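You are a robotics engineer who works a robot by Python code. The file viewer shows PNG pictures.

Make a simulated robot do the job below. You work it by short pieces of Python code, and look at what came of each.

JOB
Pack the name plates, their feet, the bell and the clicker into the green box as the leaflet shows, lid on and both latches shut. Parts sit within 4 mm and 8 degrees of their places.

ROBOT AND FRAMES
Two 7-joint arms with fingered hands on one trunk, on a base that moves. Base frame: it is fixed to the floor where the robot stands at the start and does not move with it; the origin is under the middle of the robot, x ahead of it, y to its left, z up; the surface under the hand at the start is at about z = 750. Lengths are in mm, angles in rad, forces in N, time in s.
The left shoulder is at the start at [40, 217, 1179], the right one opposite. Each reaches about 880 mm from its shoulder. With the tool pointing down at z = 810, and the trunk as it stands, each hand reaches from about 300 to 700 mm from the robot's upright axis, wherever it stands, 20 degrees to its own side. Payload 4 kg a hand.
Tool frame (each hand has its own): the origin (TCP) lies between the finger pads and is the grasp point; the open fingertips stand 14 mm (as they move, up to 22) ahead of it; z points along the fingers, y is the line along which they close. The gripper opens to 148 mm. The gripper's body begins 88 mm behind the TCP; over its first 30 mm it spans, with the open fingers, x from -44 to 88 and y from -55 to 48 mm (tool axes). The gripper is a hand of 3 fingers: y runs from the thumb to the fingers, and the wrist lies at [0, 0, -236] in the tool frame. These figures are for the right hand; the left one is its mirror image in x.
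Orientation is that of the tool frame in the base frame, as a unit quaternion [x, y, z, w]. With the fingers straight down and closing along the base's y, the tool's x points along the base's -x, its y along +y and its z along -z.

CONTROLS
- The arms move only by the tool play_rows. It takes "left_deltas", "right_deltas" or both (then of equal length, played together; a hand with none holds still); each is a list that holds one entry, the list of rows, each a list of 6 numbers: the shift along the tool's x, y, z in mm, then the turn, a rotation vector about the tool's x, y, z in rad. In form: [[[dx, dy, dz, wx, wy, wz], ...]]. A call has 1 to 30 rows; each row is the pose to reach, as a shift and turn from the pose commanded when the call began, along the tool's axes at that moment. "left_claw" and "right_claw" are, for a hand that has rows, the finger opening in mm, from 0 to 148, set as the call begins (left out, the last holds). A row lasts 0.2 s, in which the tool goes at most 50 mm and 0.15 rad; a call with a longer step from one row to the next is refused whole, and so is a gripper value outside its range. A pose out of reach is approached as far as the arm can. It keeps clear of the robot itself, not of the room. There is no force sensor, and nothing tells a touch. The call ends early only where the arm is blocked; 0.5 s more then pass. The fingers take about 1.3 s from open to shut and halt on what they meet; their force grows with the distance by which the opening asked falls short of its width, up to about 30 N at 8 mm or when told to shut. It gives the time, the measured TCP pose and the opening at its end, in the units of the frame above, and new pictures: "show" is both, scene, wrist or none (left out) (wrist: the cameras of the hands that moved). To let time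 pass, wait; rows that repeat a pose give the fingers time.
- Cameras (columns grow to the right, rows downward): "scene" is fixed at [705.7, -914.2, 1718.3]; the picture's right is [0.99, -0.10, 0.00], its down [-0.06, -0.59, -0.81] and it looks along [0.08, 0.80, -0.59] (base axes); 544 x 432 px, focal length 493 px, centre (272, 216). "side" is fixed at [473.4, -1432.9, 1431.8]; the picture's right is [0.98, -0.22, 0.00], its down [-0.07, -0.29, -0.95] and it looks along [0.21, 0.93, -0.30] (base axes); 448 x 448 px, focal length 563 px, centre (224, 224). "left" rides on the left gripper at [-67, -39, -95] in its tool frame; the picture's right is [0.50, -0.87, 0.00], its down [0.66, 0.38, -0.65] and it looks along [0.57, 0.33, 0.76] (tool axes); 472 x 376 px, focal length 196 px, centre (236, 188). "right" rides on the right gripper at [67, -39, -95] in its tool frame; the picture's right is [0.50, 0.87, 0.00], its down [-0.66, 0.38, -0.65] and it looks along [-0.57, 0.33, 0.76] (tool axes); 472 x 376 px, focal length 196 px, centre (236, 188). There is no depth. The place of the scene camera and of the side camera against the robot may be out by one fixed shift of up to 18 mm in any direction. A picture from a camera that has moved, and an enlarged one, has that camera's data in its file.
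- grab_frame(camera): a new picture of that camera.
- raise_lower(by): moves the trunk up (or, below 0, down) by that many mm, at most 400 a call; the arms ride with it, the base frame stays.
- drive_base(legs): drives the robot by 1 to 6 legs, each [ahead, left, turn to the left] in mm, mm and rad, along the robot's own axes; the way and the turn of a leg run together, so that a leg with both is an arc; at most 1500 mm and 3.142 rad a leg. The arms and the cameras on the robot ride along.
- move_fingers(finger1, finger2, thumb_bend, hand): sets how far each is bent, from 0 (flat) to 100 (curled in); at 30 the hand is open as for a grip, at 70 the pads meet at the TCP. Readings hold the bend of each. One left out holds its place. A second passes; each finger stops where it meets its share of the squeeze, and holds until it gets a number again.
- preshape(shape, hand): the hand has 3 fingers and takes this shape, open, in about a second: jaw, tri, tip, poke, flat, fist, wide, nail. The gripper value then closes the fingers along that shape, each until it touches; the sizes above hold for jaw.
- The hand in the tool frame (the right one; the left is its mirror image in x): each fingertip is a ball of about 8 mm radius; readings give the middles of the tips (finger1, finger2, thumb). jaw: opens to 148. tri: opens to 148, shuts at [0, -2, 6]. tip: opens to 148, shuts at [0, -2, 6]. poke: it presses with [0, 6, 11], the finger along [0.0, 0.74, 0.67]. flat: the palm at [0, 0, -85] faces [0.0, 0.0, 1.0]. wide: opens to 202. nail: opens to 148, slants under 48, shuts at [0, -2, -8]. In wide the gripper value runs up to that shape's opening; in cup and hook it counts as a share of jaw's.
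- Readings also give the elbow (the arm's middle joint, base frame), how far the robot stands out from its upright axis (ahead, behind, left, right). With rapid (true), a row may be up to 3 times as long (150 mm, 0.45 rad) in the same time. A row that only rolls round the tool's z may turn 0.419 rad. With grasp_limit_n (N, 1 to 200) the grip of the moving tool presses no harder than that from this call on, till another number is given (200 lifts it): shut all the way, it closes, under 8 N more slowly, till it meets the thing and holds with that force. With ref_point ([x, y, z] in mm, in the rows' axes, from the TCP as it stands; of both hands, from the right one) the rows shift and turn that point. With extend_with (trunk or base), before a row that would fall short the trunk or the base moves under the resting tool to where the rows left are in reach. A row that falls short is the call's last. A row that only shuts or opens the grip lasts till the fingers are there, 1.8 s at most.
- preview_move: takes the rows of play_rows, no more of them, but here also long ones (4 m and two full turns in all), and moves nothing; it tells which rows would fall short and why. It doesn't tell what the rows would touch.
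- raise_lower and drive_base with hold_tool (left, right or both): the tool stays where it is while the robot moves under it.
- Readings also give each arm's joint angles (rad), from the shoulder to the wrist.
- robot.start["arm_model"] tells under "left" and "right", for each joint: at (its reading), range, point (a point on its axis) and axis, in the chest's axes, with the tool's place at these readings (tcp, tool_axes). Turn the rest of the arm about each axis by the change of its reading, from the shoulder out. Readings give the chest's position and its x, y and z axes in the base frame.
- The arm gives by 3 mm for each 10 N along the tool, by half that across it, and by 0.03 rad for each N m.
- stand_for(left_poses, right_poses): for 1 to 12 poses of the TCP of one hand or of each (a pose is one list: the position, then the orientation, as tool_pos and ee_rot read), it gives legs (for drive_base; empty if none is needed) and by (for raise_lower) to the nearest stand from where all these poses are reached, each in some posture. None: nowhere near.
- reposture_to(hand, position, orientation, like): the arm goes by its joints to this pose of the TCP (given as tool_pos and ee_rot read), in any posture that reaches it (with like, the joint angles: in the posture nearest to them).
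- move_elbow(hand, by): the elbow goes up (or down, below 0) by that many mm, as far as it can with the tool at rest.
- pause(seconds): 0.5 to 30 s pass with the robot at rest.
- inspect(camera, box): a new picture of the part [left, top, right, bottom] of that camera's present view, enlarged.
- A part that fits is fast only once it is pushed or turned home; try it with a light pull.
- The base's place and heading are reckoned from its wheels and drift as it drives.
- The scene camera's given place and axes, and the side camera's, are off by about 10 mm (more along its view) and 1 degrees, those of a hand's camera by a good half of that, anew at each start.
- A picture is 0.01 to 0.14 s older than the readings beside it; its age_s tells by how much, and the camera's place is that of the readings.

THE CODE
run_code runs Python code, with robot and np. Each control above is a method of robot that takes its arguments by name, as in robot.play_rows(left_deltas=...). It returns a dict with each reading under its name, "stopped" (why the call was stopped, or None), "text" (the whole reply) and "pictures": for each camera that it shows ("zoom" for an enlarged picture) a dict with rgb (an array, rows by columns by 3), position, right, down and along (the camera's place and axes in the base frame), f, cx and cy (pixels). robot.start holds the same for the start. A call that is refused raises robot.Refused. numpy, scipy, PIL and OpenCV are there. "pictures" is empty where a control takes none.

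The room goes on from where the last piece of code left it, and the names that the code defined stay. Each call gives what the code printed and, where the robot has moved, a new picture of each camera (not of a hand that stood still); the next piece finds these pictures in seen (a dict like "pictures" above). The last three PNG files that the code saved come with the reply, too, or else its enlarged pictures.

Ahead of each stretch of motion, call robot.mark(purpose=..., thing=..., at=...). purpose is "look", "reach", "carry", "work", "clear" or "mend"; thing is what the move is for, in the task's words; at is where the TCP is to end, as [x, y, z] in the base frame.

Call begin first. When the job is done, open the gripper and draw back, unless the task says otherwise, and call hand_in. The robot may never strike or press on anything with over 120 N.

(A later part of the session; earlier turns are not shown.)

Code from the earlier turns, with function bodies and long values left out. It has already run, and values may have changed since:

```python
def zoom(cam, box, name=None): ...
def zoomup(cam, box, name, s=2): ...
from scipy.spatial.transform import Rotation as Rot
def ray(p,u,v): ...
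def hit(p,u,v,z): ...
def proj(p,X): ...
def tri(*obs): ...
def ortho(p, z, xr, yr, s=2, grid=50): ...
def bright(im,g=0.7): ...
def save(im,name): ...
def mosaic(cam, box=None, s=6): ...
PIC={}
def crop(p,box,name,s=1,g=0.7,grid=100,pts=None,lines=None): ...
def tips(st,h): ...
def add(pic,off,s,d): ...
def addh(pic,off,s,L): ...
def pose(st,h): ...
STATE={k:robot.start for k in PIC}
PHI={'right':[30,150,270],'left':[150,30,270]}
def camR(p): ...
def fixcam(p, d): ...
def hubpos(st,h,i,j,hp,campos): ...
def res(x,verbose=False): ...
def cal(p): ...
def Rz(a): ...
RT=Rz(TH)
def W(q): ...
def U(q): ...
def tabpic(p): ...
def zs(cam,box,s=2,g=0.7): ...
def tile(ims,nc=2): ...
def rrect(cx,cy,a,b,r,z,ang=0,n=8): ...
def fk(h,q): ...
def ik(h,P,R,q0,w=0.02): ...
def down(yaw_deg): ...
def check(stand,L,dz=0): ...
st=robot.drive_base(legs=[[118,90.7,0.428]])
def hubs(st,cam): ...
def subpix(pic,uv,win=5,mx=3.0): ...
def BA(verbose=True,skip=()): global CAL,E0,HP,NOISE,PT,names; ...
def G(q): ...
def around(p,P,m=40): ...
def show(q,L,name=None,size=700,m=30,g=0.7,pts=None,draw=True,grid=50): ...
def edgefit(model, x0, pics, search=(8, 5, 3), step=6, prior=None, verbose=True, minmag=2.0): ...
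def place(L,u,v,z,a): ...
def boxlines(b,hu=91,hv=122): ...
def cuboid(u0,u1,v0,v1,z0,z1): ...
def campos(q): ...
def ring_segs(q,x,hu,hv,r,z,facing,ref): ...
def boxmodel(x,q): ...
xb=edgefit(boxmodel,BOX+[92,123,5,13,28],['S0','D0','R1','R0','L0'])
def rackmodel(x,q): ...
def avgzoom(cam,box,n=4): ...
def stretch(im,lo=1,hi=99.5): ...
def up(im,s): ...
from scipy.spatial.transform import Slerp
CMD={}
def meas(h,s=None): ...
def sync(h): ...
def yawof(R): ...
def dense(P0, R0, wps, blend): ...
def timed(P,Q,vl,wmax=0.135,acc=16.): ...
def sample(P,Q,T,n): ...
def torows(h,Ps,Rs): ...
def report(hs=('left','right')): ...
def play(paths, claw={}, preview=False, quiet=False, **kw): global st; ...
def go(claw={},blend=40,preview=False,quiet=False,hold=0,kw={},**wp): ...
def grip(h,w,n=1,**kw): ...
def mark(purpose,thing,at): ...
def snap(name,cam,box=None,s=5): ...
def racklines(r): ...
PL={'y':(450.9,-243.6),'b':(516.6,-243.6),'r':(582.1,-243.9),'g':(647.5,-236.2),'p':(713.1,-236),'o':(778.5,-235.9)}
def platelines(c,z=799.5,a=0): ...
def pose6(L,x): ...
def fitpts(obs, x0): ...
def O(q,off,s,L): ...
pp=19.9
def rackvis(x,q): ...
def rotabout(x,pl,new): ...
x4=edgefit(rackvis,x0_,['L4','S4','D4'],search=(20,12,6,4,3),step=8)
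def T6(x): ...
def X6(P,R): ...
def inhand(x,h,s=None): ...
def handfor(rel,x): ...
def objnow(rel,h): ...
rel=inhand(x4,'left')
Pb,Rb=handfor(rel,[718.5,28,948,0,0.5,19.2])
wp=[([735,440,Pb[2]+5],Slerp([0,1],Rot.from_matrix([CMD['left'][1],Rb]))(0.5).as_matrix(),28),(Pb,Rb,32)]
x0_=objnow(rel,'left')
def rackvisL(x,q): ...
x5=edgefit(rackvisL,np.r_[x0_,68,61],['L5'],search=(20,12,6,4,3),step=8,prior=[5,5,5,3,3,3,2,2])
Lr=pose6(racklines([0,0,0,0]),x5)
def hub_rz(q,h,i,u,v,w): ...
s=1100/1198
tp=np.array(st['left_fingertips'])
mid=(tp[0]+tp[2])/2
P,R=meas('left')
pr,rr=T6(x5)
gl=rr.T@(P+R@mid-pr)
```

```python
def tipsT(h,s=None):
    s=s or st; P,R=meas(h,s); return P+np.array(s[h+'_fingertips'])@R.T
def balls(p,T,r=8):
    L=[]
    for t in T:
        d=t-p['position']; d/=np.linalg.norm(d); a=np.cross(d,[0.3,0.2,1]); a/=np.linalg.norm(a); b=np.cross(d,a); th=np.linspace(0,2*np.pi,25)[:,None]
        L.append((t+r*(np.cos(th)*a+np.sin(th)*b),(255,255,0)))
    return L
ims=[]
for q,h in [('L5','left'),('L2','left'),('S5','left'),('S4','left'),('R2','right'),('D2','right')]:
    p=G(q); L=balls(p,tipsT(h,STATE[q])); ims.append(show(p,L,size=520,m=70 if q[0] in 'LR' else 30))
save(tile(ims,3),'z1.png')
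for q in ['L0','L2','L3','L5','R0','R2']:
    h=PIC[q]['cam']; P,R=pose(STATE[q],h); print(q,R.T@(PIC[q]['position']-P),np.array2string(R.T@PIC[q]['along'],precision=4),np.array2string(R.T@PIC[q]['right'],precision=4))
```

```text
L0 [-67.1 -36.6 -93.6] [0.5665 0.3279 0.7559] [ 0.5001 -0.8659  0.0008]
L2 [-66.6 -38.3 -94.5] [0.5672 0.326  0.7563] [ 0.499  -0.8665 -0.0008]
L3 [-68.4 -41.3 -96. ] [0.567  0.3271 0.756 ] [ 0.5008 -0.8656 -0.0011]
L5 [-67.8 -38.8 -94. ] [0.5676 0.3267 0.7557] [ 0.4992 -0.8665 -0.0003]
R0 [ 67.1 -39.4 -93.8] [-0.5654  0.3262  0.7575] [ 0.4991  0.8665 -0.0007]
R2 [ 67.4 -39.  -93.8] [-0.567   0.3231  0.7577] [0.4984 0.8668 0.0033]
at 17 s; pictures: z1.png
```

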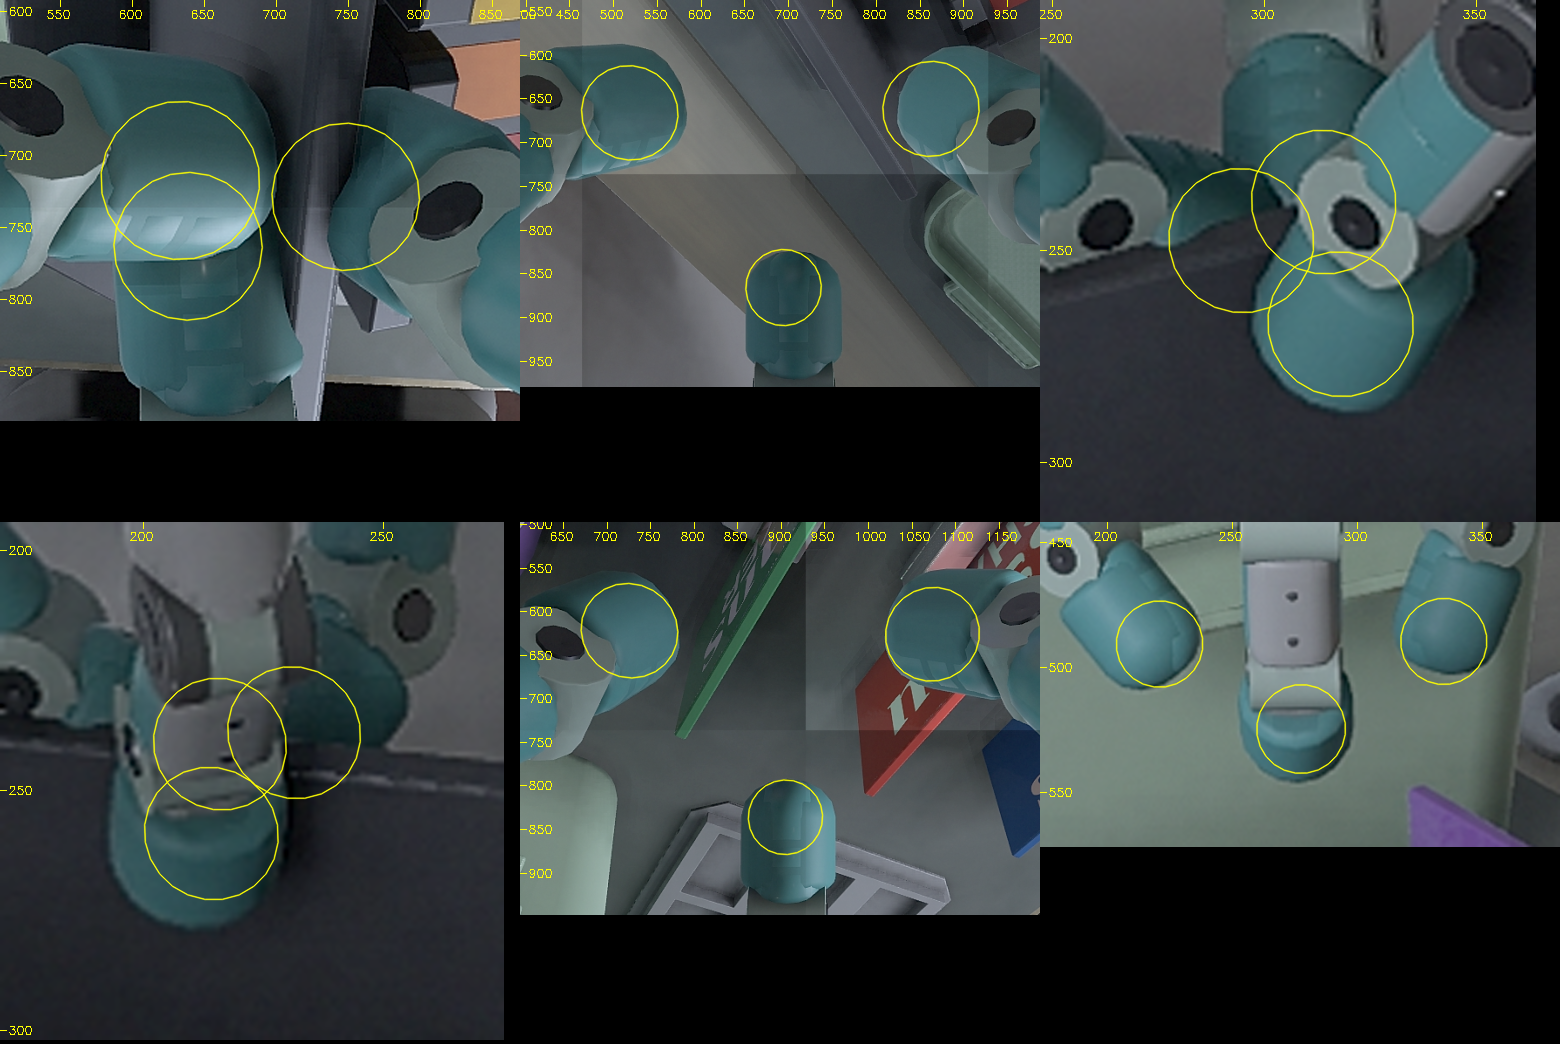

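```python
OFF={'left':np.array([-67.3,-38.9,-94.6]),'right':np.array([67.3,-38.9,-94.6])}
def camnom(h):
    s=1 if h=='right' else -1
    al=np.array([-0.5667*s,0.3272,0.7561]); ri=np.array([0.5,0.8660*s,0]); al/=np.linalg.norm(al); return np.stack([ri,np.cross(al,ri),al],1)
def tcp_from_cam(p,h):
    R=camR(p)@camnom(h).T; return U(np.array(p['position'])-R@OFF[h]),RT.T@R
for q in ['L0','L1','L2','L3','L4','L5','L5c','R0','R1','R2']:
    h=PIC[q]['cam']; P,R=tcp_from_cam(PIC[q],h); Pm,Rm=meas(h,STATE[q])
    print(q,'cam',P,'reading',Pm,'diff',P-Pm,np.array2string(np.degrees(Rot.from_matrix(R@Rm.T).as_rotvec()),precision=2))
g=[robot.grab_frame(camera='left')['pictures']['left']['position'] for i in range(3)]; print(g, PIC['L5']['position'])
r=robot.grab_frame(camera='right'); print(r.keys()); print(r['text']); print(tcp_from_cam(r['pictures']['right'],'right')[0], meas('right')[0])
```

```text
L0 cam [ 447.1   72.6 1076. ] reading [ 446.3   70.3 1077. ] diff [ 0.7  2.3 -1. ] [ 0.04 -0.02 -0.01]
L1 cam [ 500.7  318.8 1079. ] reading [ 500.6  318.5 1078.4] diff [0.1 0.3 0.6] [-0.1   0.06  0.08]
L2 cam [743.  464.2 884.3] reading [743.7 463.8 884.4] diff [-0.8  0.4 -0.1] [-0.04  0.01  0.07]
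L3 cam [743.8 462.2 871.4] reading [742.8 464.7 870. ] diff [ 1.  -2.5  1.4] [-0.04  0.05 -0.05]
L4 cam [744.4 462.6 921. ] reading [745.3 463.8 921.1] diff [-0.9 -1.2 -0.1] [0.14 0.08 0.08]
L5 cam [ 711.4   89.6 1028.2] reading [ 711.1   89.3 1028.7] diff [ 0.3  0.3 -0.5] [-0.02  0.04  0.05]
L5c cam [ 711.4   89.6 1028.2] reading [ 711.1   89.3 1028.7] diff [ 0.3  0.3 -0.5] [-0.02  0.04  0.05]
R0 cam [ 375.3 -252.8 1089.5] reading [ 375.5 -252.2 1090.4] diff [-0.2 -0.6 -0.9] [ 0.02  0.13 -0.06]
R1 cam [ 572.8   -5.8 1090.5] reading [ 572.4   -5.5 1091.2] diff [ 0.4 -0.4 -0.7] [-0.06  0.07  0.01]
R2 cam [ 646.6 -234.6  894.8] reading [ 646.  -234.6  895.8] diff [ 0.6 -0.  -1. ] [-0.02 -0.23 -0.1 ]
[array([ 696.8,  377.9, 1124.4]), array([ 696.8,  377.9, 1124.4]), array([ 696.8,  377.9, 1124.4])] [ 696.8  377.9 1124.4]
dict_keys(['stopped', 'text', 'taken', 'pictures'])
taken
[ 646.8 -235.2  894.5] [ 646.2 -235.2  895.5]
at 17 s; pictures: none, as the robot has not moved
```

```python
def best(h):
    p=robot.grab_frame(camera=h)['pictures'][h]; P,R=tcp_from_cam(p,h); Pm,Rm=meas(h)
    return 0.75*P+0.25*Pm, Slerp([0,1],Rot.from_matrix([R,Rm]))(0.35).as_matrix()
def sync(h): CMD[h]=best(h)
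def Rx(a): return Rot.from_euler('x',a,degrees=True).as_matrix()
def Ry(a): return Rot.from_euler('y',a,degrees=True).as_matrix()
sync('left'); P,R=CMD['left']
xw=x5[:6]+[-0.5,1.5,0,0,0,0]
pr,rr=T6(xw); gl=rr.T@(P+R@mid-pr); gl[1]=81.5; midc=R.T@(pr+rr@gl-P)
R0=Rz(np.radians(-0.3))@R
FLOOR=764.0; edge=np.array([718.5,-68,FLOOR]); el=np.array([0,-102,-2.])
wp=[]
for tilt,lean,dz,v in [(18.4,0,3,22),(13,6,0,10),(8,12,0,10),(4.5,17,0,8)]:
    g=edge+[0,0,dz]+Rx(tilt)@(gl-el); Rh=Rx(lean)@R0; wp.append((g-Rh@midc,Rh,v)); print(wp[-1][0])
go(left=wp,blend=8,preview=True)
mark('carry','plate rack',wp[-1][0])
go(left=wp,blend=8)
snap('L6','left',[60,0,472,260],4); snap('S6','scene',[140,110,270,270],6); snap('D6','side',[100,140,230,280],6)
x0_=X6(edge-Rx(4.5)@el,Rx(4.5))
Lr=pose6(racklines([0,0,0,0]),x0_)+place([rrect(0,0,92.6,122.9,26,0),rrect(0,0,86.4,116.7,20,0)],*xb[:4])
save(tile([show(q,Lr,size=750,g=0.5,m=30) for q in ['S6','D6','L6']]),'z1.png')
```

```text
[710.8  88.3 884.5]
[710.8  98.1 866.5]
[710.8 105.9 851.8]
[710.8 110.5 841.1]
every row is in reach
left fingertips at the last pose, as now bent (base frame): [[626.0, 376.0, 845.0], [617.0, 371.0, 843.0], [627.0, 360.0, 835.0]]
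19 rows
left at [709.4 109.6 842.3] yaw 125.4 z-axis [ 0.02   0.285 -0.958] off [-1.3 -0.9  1.2] [-0.2  0.1  0. ] open 11.4 bend [69.0, 74.0, 68.0] 
   tips [[-14.1, 3.2, 0.7], [-4.6, 7.1, 2.1], [-0.4, -9.4, 4.0]] q [1.403, -0.093, -1.686, 0.887, -2.471, 1.965, -0.667] elbow [ 516.2  246.  1124.2]
t 21.0 stopped None chest z 1185.8
at 21 s; pictures: scene, left, side, z1.png
```

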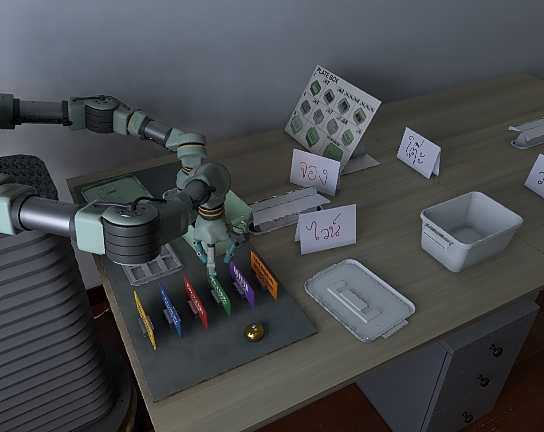

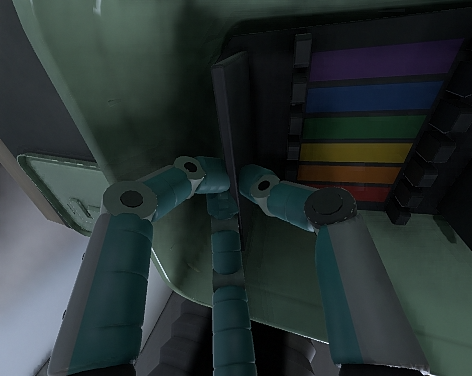

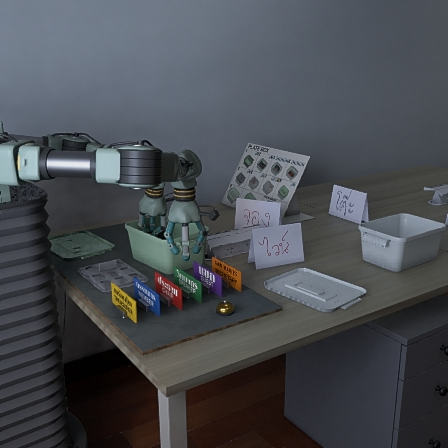

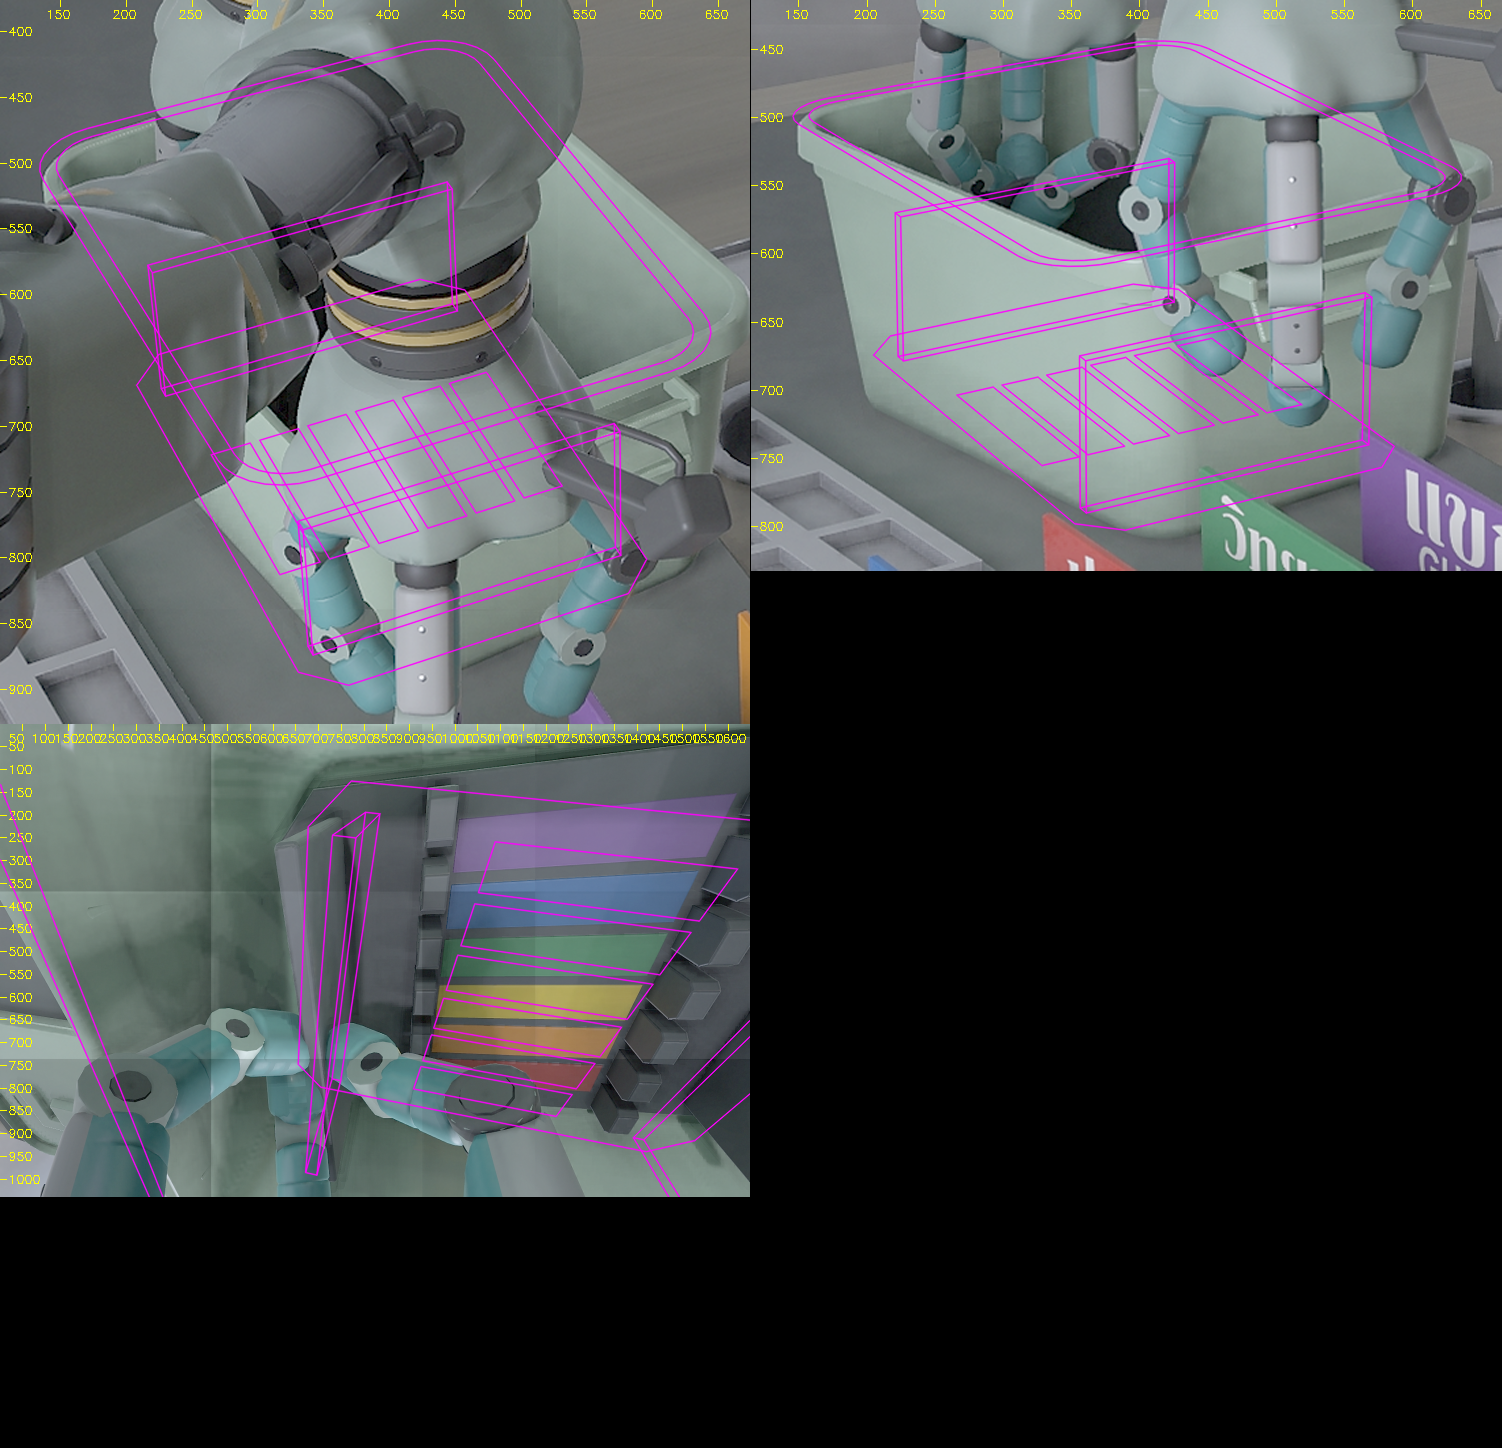

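```python
x0_=rotabout(x0_,[0,81,58],[11,0,4.5])
def rackvisL2(x,q):
    L=[]
    for k in range(6):
        cc=(k-2.5)*19.9; lo,hi=-37,(35 if k else 10)
        L+=[np.array([[cc-8,lo,3],[cc-8,hi,3]]),np.array([[cc+8,lo,3],[cc+8,hi,3]]),np.array([[cc-8,-37,3],[cc+8,-37,3]]),np.array([[cc-8,37,3],[cc+8,37,3]])]
    return pose6(L,x)
crop(G('L6'),[500,0,1648,1000],'z1.png',1,0.5,50,lines=pose6(racklines([0,0,0,0]),x0_))
b=[730,38,883.7,9]
L=place([rrect(0,0,92.6,122.9,26,0),rrect(0,0,86.4,116.7,20,0)],*b)
save(tile([show(q,L,size=850,m=60) for q in ['S6','D6']]),'z2.png')
```

```text
at 21 s; pictures: z1.png, z2.png
```

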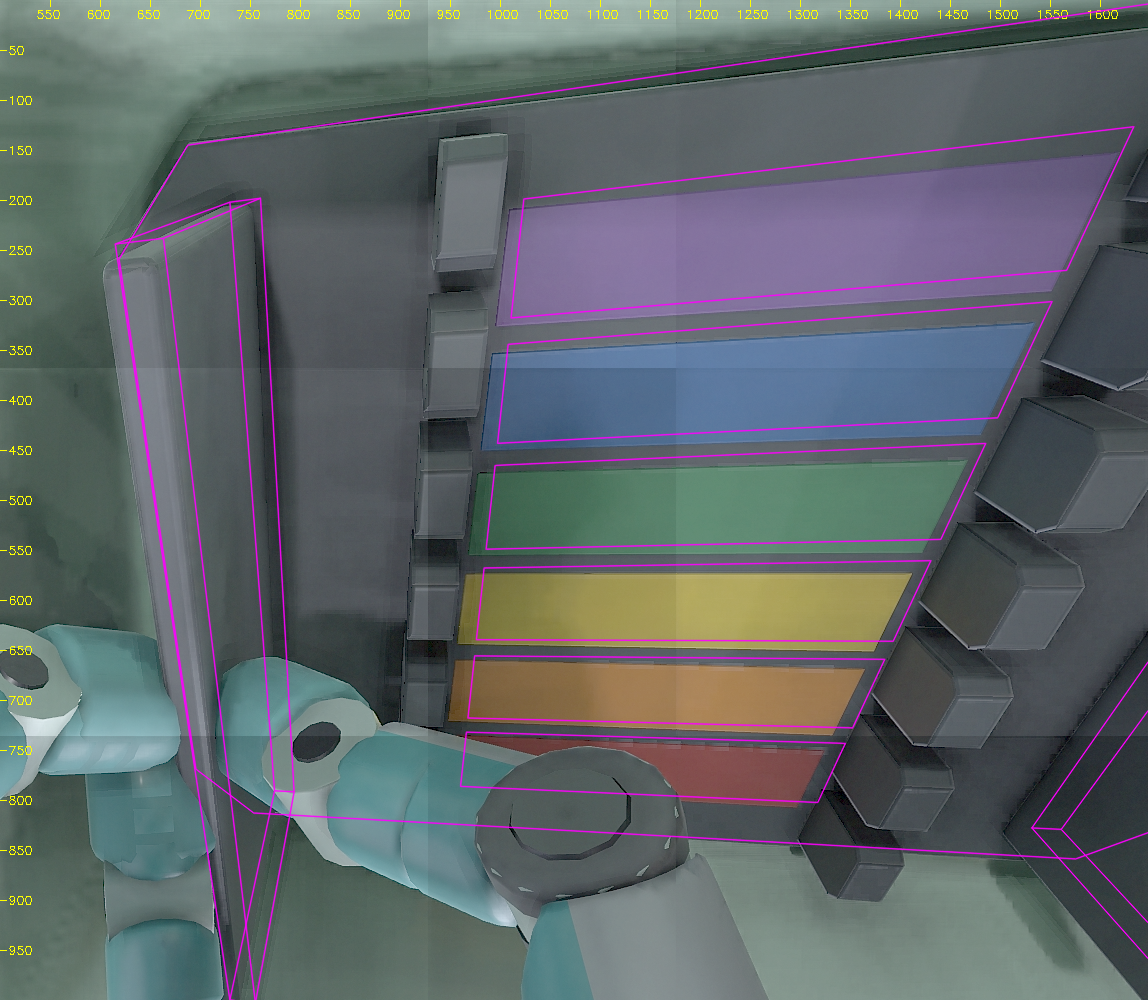

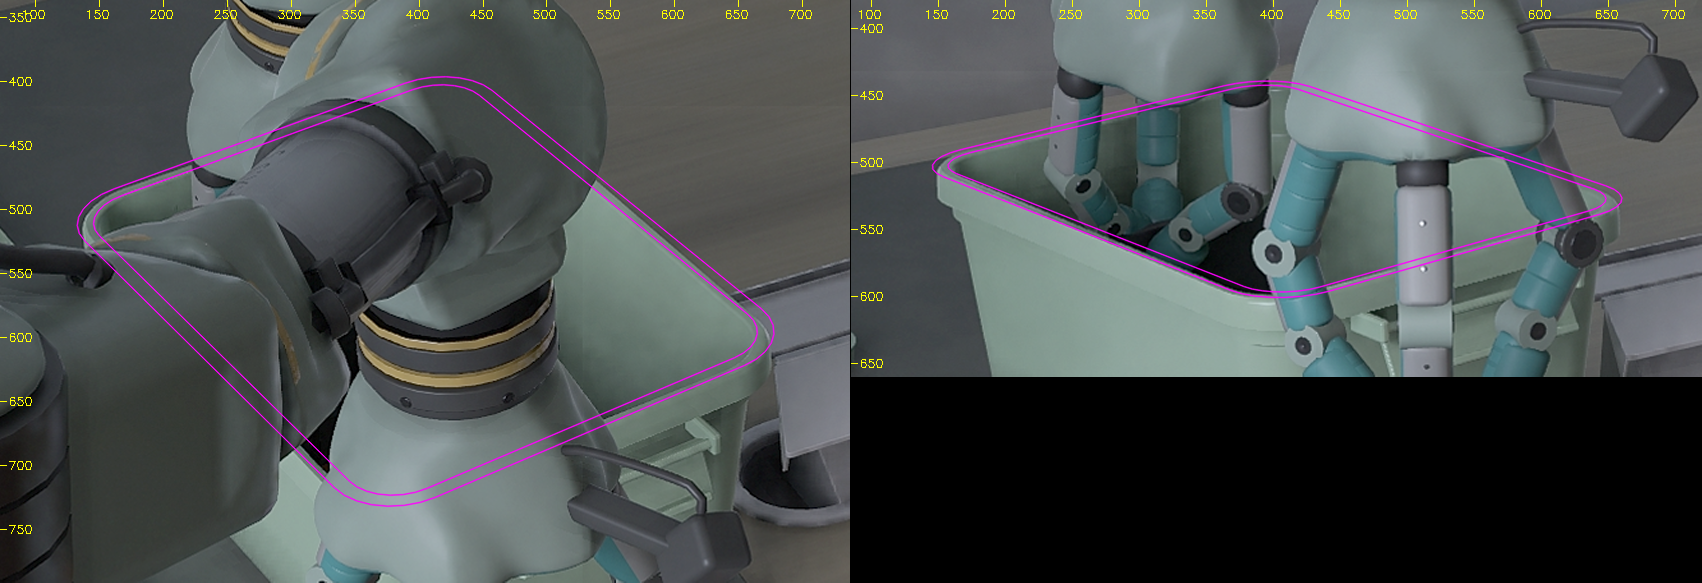

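```python
P,R=CMD['left']; g=P+R@midc; Rn=Rz(np.radians(-9))@R; Pn=g+[-5,0,-2]-Rn@midc
mark('mend','green box',Pn)
go(left=[(Pn,Rn,8)])
mark('clear','plate rack',Pn+[0,0,0])
grip('left',24)
snap('L7','left',[60,0,472,260],4); snap('D7','side',[100,190,230,290],6)
L=place([rrect(0,0,92.6,122.9,26,0),rrect(0,0,86.4,116.7,20,0)],713,33,883.7,0)
show('D7',L,'z1.png',size=850,m=60); crop(G('L7'),[200,0,1648,1040],'z2.png',0.8,0.5,100,lines=racklines([713,33,766.3,0]))
```

```text
7 rows
left at [704.2 112.7 839.8] yaw 117.5 z-axis [ 0.069  0.286 -0.956] off [-1.7  0.9  0.7] [ 0.2 -0.4  1. ] open 10.9 bend [69.0, 74.0, 68.0] 
   tips [[-12.8, 5.5, 0.9], [-4.3, 6.3, 1.7], [0.3, -7.6, 3.6]] q [1.408, -0.045, -1.709, 1.019, -2.482, 1.932, -0.698] elbow [ 516.9  264.9 1124.8]
t 23.9 stopped None chest z 1185.8
1 rows
left at [704.3 112.1 840.2] yaw 116.6 z-axis [ 0.064  0.285 -0.956] off [-1.6  0.3  1.1] [0.2 0.1 0.2] open 24.8 bend [64.0, 64.0, 63.0] 
   tips [[-17.0, 9.9, 6.0], [16.8, 11.7, 7.0], [-0.3, -19.5, 5.9]] q [1.412, -0.047, -1.71, 1.012, -2.473, 1.932, -0.717] elbow [ 513.5  261.  1124.4]
t 25.6 stopped None chest z 1185.8
at 26 s; pictures: scene, left, side, z1.png, z2.png
```

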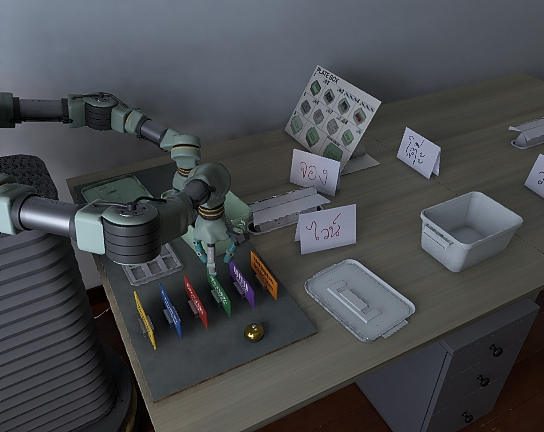

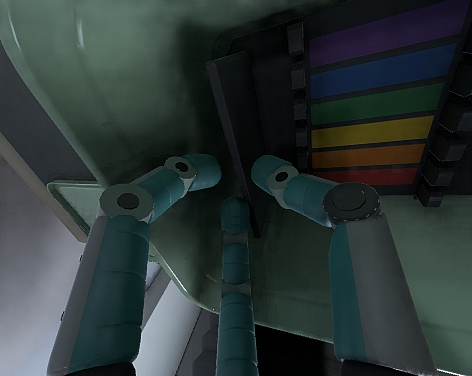

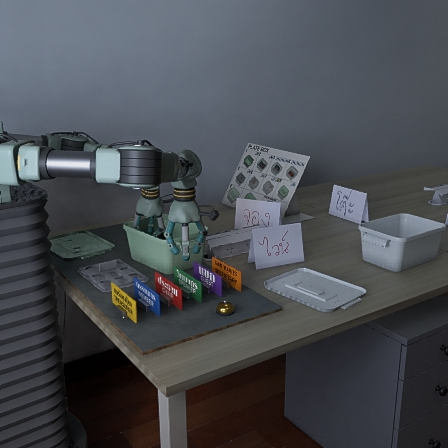

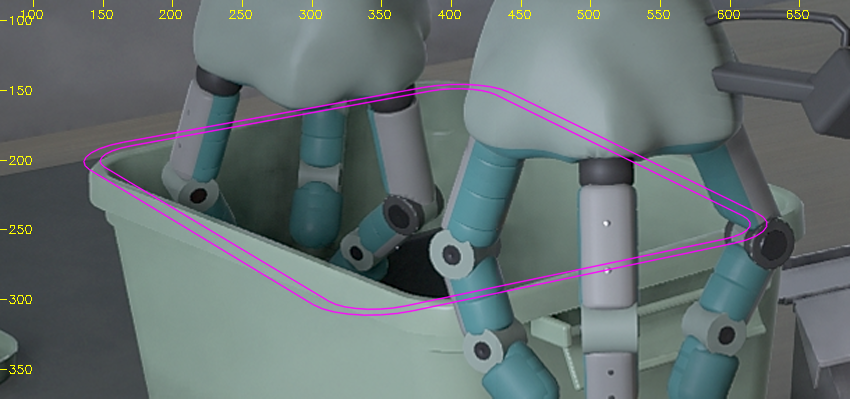

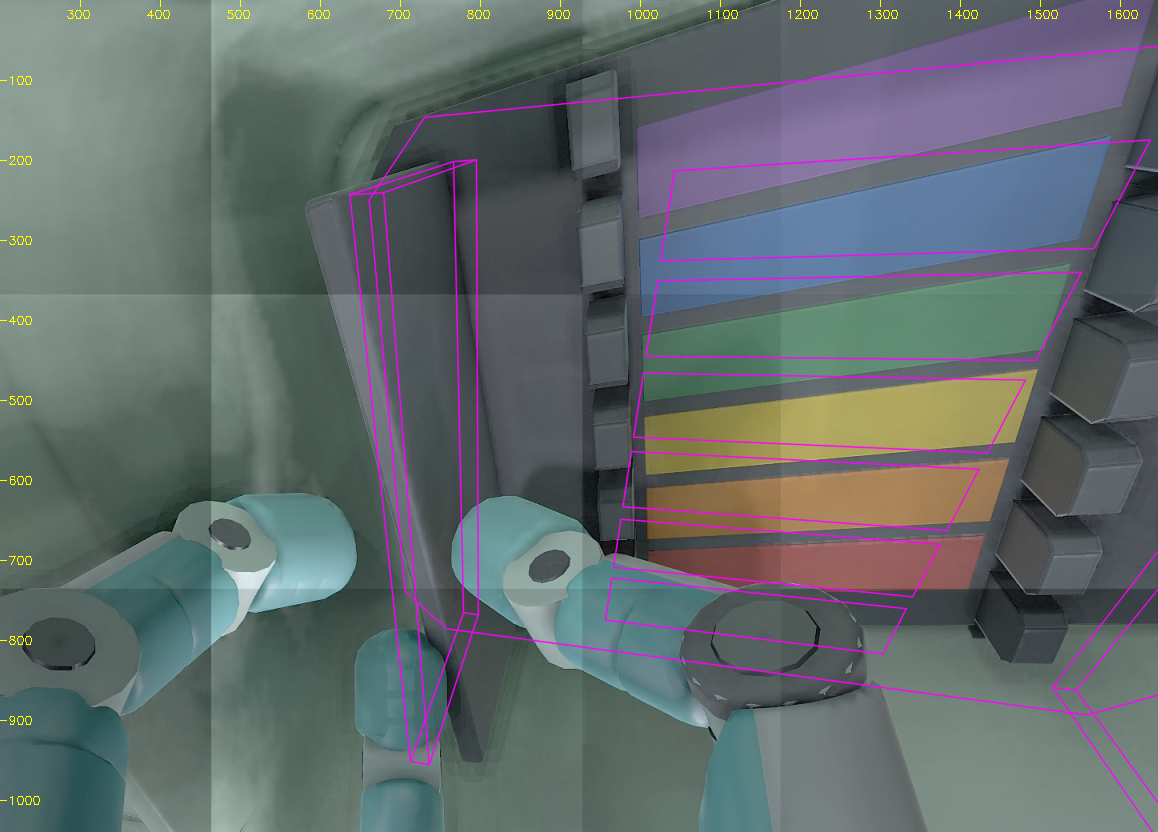

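```python
P,R=CMD['left']
Pp=np.array([610,320,1010.])
wp=[(P+[0,-12,70],R,20),([690,160,1000],down(140),45),(Pp,down(190),45)]
go(left=wp,blend=50,preview=True)
mark('clear','plate rack',Pp)
go(left=wp,blend=50)
snap('L8','left',[0,0,472,330],4); snap('S8','scene',[140,140,280,280],6); snap('D8','side',[100,190,230,290],6); snap('R8','right',[0,160,260,340],4)
BOX=[726,35,883.7,9.5]
L=place([rrect(0,0,92.6,122.9,26,0),rrect(0,0,86.4,116.7,20,0)],*BOX)
save(tile([show(q,L,size=750,m=50) for q in ['S8','D8','L8','R8']]),'z1.png')
```

```text
every row is in reach
left fingertips at the last pose, as now bent (base frame): [[431.0, 529.0, 1005.0], [448.0, 500.0, 1005.0], [466.0, 531.0, 1005.0]]
17 rows
left at [ 610.3  319.9 1011.3] yaw -169.9 z-axis [ 0.002  0.001 -1.   ] off [ 0.3 -0.1  1.3] [ 0.1 -0.1  0.1] open 24.3 bend [64.0, 64.0, 63.0] 
   tips [[-17.0, 9.9, 6.0], [16.6, 10.3, 6.2], [-0.3, -19.5, 5.9]] q [1.504, 0.731, -1.258, 1.794, -2.428, 2.332, 0.309] elbow [ 428.   527.1 1175.8]
t 30.2 stopped None chest z 1183.1
at 30 s; pictures: scene, left, side, z1.png
```

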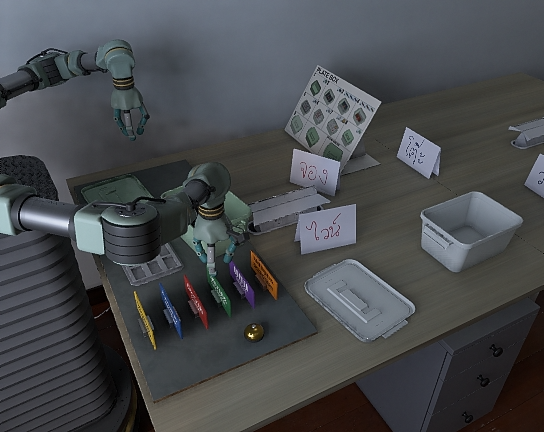

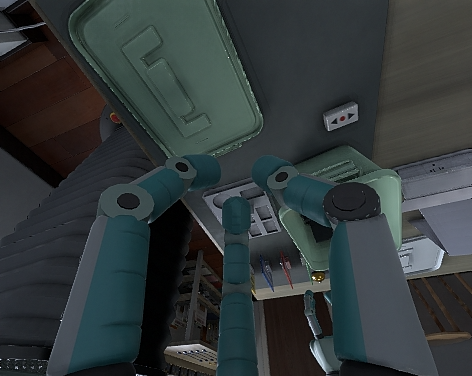

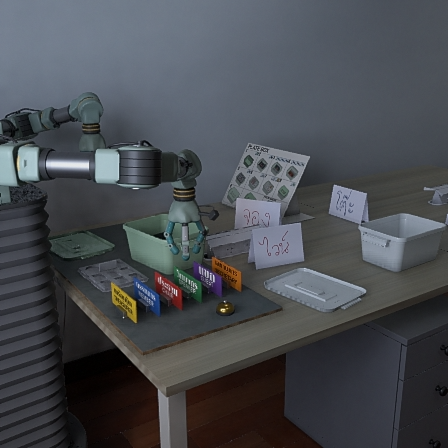

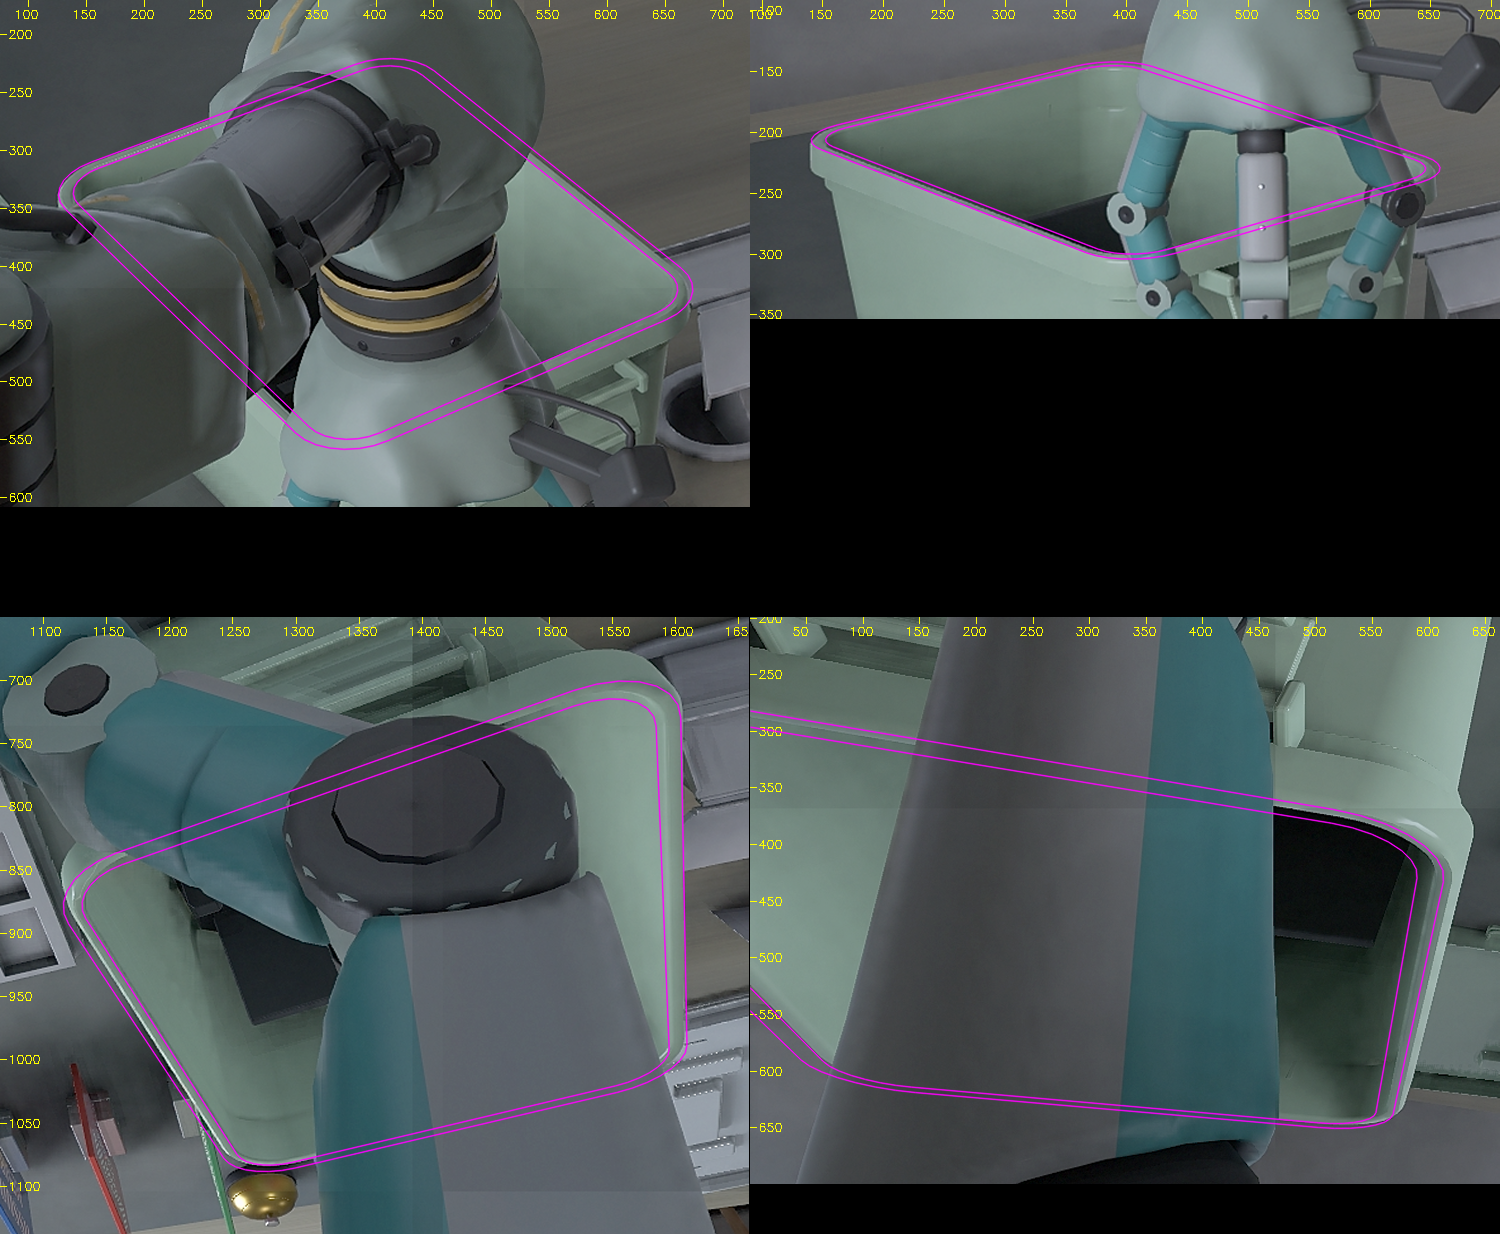

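```python
def boxm(x,q): return boxmodel(np.r_[x[0],x[1],883.7,x[2],xb[4:]],q)
BOX=[725,35,883.7,9.3]
xb2=edgefit(boxm,[725,35,9.3],['S8','D8','R8','L8'],search=(6,4,3))
for q in ['S8','D8','R8','L8']: edgefit(boxm,xb2,[q],search=(6,4,3),prior=[3,3,1])
x7=edgefit(rackvisL2,[724,33,766.3,9.5,0,0],['L7'],search=(25,15,8,4,3),step=8)
crop(G('L7'),[500,0,1648,1000],'z1.png',0.8,0.5,50,lines=pose6(racklines([0,0,0,0]),x7))
x2=edgefit(rackvisL2,[740.15,379.5,763.66,-2.26,0,0],['L2'],search=(12,8,4,3),step=8)
def platem(x,q,k=None): 
    return platelines(x[:2],x[2],x[3])
```

```text
fit [724.27  35.07  10.  ] [('S8', 154, 310, 0.57), ('D8', 226, 258, 0.42), ('R8', 98, 398, 1.73), ('L8', 112, 299, 2.3)]
fit [724.59  35.37   9.52] [('S8', 159, 311, 0.19)]
fit [724.12  34.84   9.53] [('D8', 223, 257, 0.22)]
fit [722.97  31.95   9.38] [('R8', 174, 399, 0.28)]
fit [725.18  36.05  10.88] [('L8', 144, 300, 1.34)]
fit [726.06  31.61 767.15   9.71  -8.94   0.47] [('L7', 347, 773, 0.48)]
fit [741.35 378.09 763.26  -1.63  -1.08  -1.57] [('L2', 543, 628, 0.48)]
at 30 s; pictures: z1.png
```

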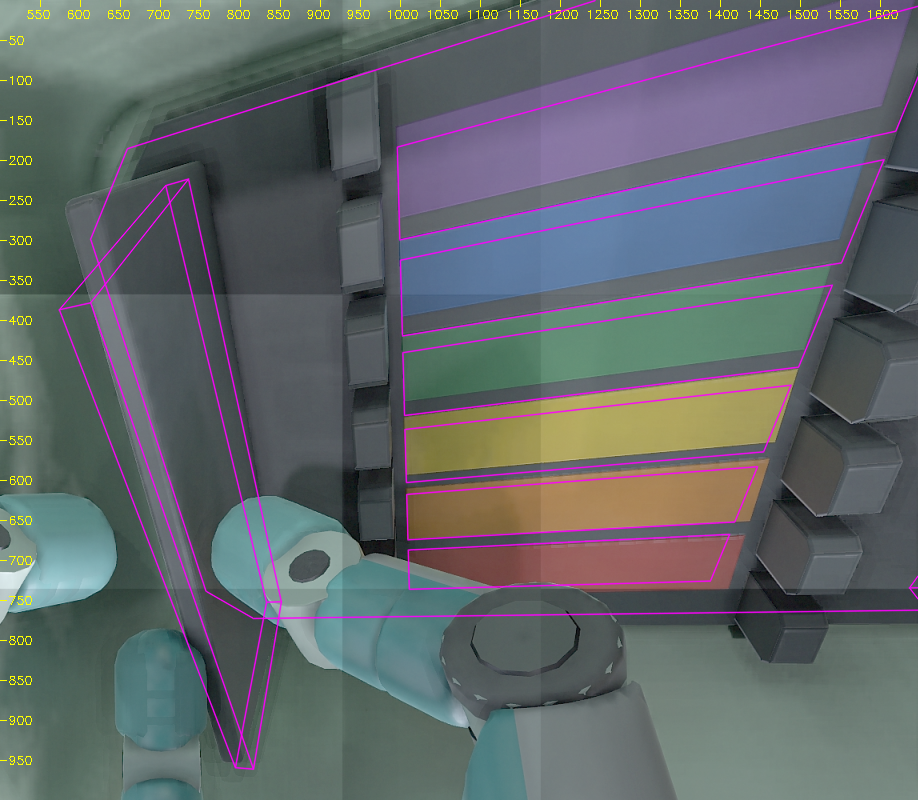

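```python
obs=O('L7',(200,0),0.8,[((2.5*pp+8,37,3),637,127),((2.5*pp-8,37,3),638,217),((1.5*pp+8,37,3),639,239),((.5*pp+8,37,3),642,335),((-.5*pp+8,37,3),644,417),((-1.5*pp+8,37,3),647,489),((2.5*pp-8,-37,3),1122,106),((1.5*pp+8,-37,3),1110,135),((1.5*pp-8,-37,3),1081,238),((.5*pp+8,-37,3),1070,263),((-.5*pp+8,-37,3),1037,369),((-1.5*pp+8,-37,3),1008,458),((-2.5*pp+8,-37,3),984,536),((-2.5*pp-8,-37,3),967,591)])
x7=fitpts(obs,[724,33,766.3,9.5,0,0])
x7=edgefit(rackvisL2,x7,['L7'],search=(4,3),step=8)
crop(G('L7'),[500,0,1648,1000],'z1.png',0.8,0.5,50,lines=pose6(racklines([0,0,0,0]),x7))
```

```text
pose [728.3  31.7 765.9  10.3  -1.   -0.8] res [-2. -2.  1.  2.  0.  0.  1. -0.  2.  0.  1. -1. -2. -2.  2. -3. -4.  2.  0. -0. -1.  1.  0.  3. -0.  1. -0. -1.]
fit [728.19  31.29 765.01  10.43  -1.38  -1.35] [('L7', 742, 788, 0.73)]
at 30 s; pictures: z1.png
```

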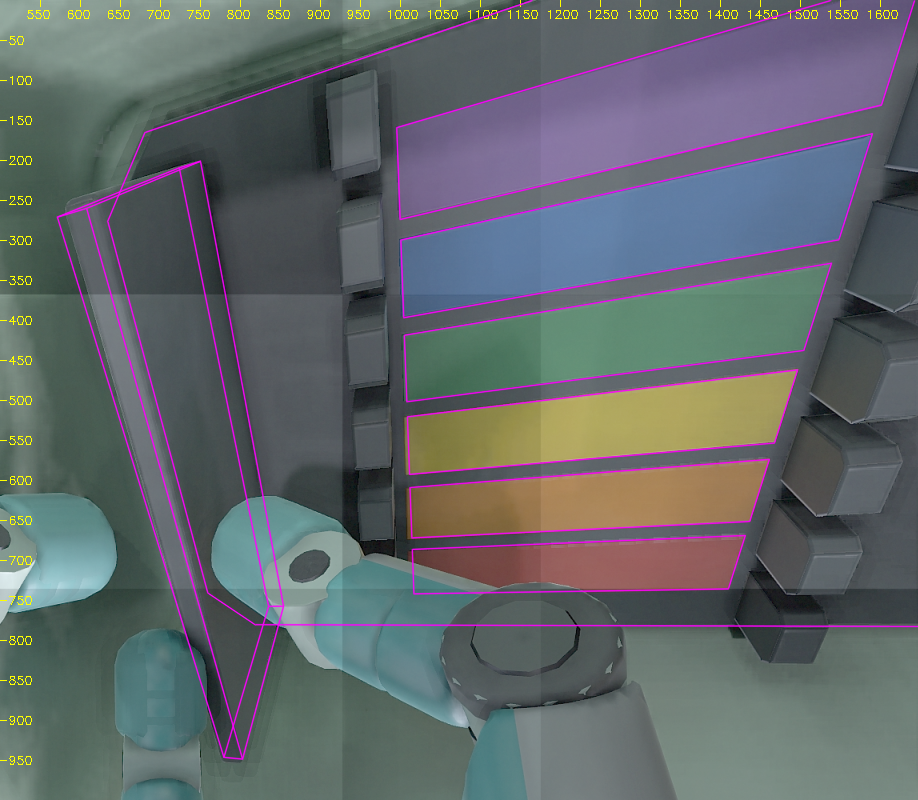

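```python
def plate_edges(x,q,a=None):
    # x: u,v,z,yaw,pitch,roll ; visible edges
    p,R=T6(x); c=R.T@(campos(q)-p); hu,hv,hz=PD; s=1 if c[0]>0 else -1; L=[]
    L+=[np.array([[-s*hu,-hv,hz],[-s*hu,hv,hz]]),np.array([[s*hu,-hv,hz],[s*hu,hv,hz]])]
    L+=[np.array([[s*hu,-hv,-hz],[s*hu,-28,-hz]]),np.array([[s*hu,28,-hz],[s*hu,hv,-hz]])]
    for e in(-1,1):
        seen_end=(c[1]*e>hv)
        L.append(np.array([[(-s if seen_end else s)*hu,e*hv,-hz],[(-s if seen_end else s)*hu,e*hv,hz]]))
    return pose6(L,x)
PD=(2,74.2,29.5)
for k in 'pgrb':
    edgefit(lambda x,q:plate_edges([x[0],x[1],x[2],x[3],0,0],q),[*PL[k],799.5,0],['R2'],search=(8,5,3),prior=[2,2,1,0.5])
sync('right'); print(CMD['right'][0])
Pg=np.array([644.2,-236.4,829.5])
mark('reach','green name plate',Pg)
go(right=[(Pg,down(180),25)],claw={'right':30},quiet=True)
grip('right',7.5)
```

```text
fit [ 710.76 -244.29  807.72   -0.15] [('R2', 141, 232, 0.12)]
fit [ 646.29 -237.74  797.39   -0.15] [('R2', 187, 206, 0.17)]
fit [ 580.54 -245.55  797.44   -0.18] [('R2', 175, 215, 0.34)]
fit [ 515.38 -245.37  798.53   -0.16] [('R2', 177, 220, 0.65)]
[ 644.9 -234.3  895. ]
1 rows
right at [ 645.4 -237.1  828.9] yaw 179.8 z-axis [ 0.002 -0.006 -1.   ] off [ 1.2 -0.7 -0.6] [-0.3 -0.1 -0.2] open 11.1 bend [71.0, 71.0, 67.0] 
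   tips [[6.8, 5.1, 4.0], [-7.4, 5.0, 4.0], [0.6, -11.4, 5.4]] q [1.47, 0.935, -1.799, 1.662, -2.108, 1.508, 0.374] elbow [ 435.6 -405.  1157.1]
t 32.8 stopped None chest z 1183.1
at 33 s; pictures: scene, right, side
```

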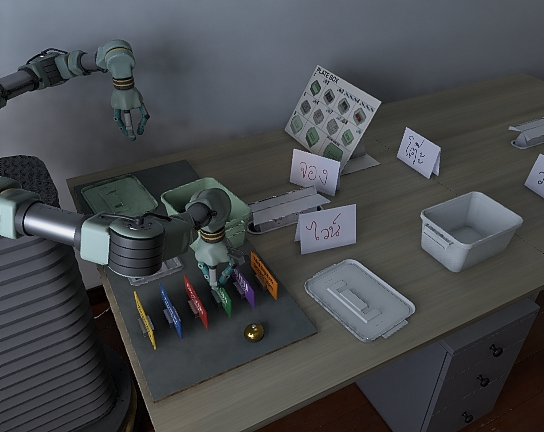

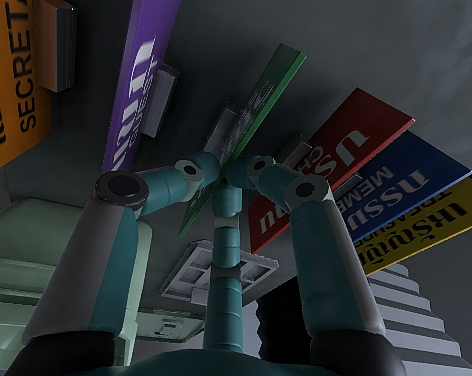

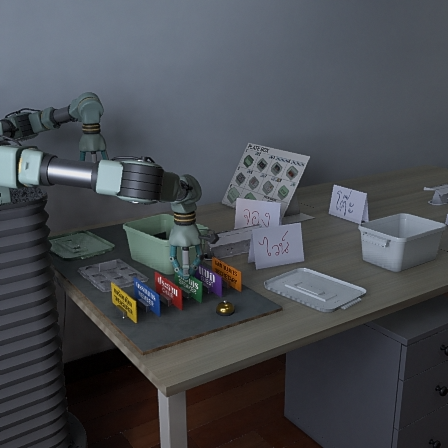

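```python
P=CMD['right'][0]+[0,0,30]
mark('carry','green name plate',P)
go(right=[(P,down(180),14)])
snap('R9','right',[100,0,380,280],5); snap('D9','side',[150,230,240,330],6)
x=[647,-236.2,829.5,0,0,0]
L=pose6(cuboid(-2,2,-74.2,74.2,-29.5,29.5),x)
save(tile([show(q,L,size=800,m=120) for q in ['R9','D9']]),'z1.png')
```

```text
3 rows
right at [ 644.7 -237.4  859.6] yaw 179.8 z-axis [-0.001 -0.006 -1.   ] off [ 0.5 -1.   0.1] [-0.3  0.1 -0.2] open 10.7 bend [71.0, 71.0, 67.0] 
   tips [[4.7, 4.4, 3.4], [-5.9, 4.2, 3.1], [-0.8, -11.6, 3.9]] q [1.534, 0.953, -1.796, 1.695, -2.098, 1.574, 0.351] elbow [ 433.4 -409.4 1167.9]
t 34.0 stopped None chest z 1183.1
at 34 s; pictures: scene, right, side, z1.png
```

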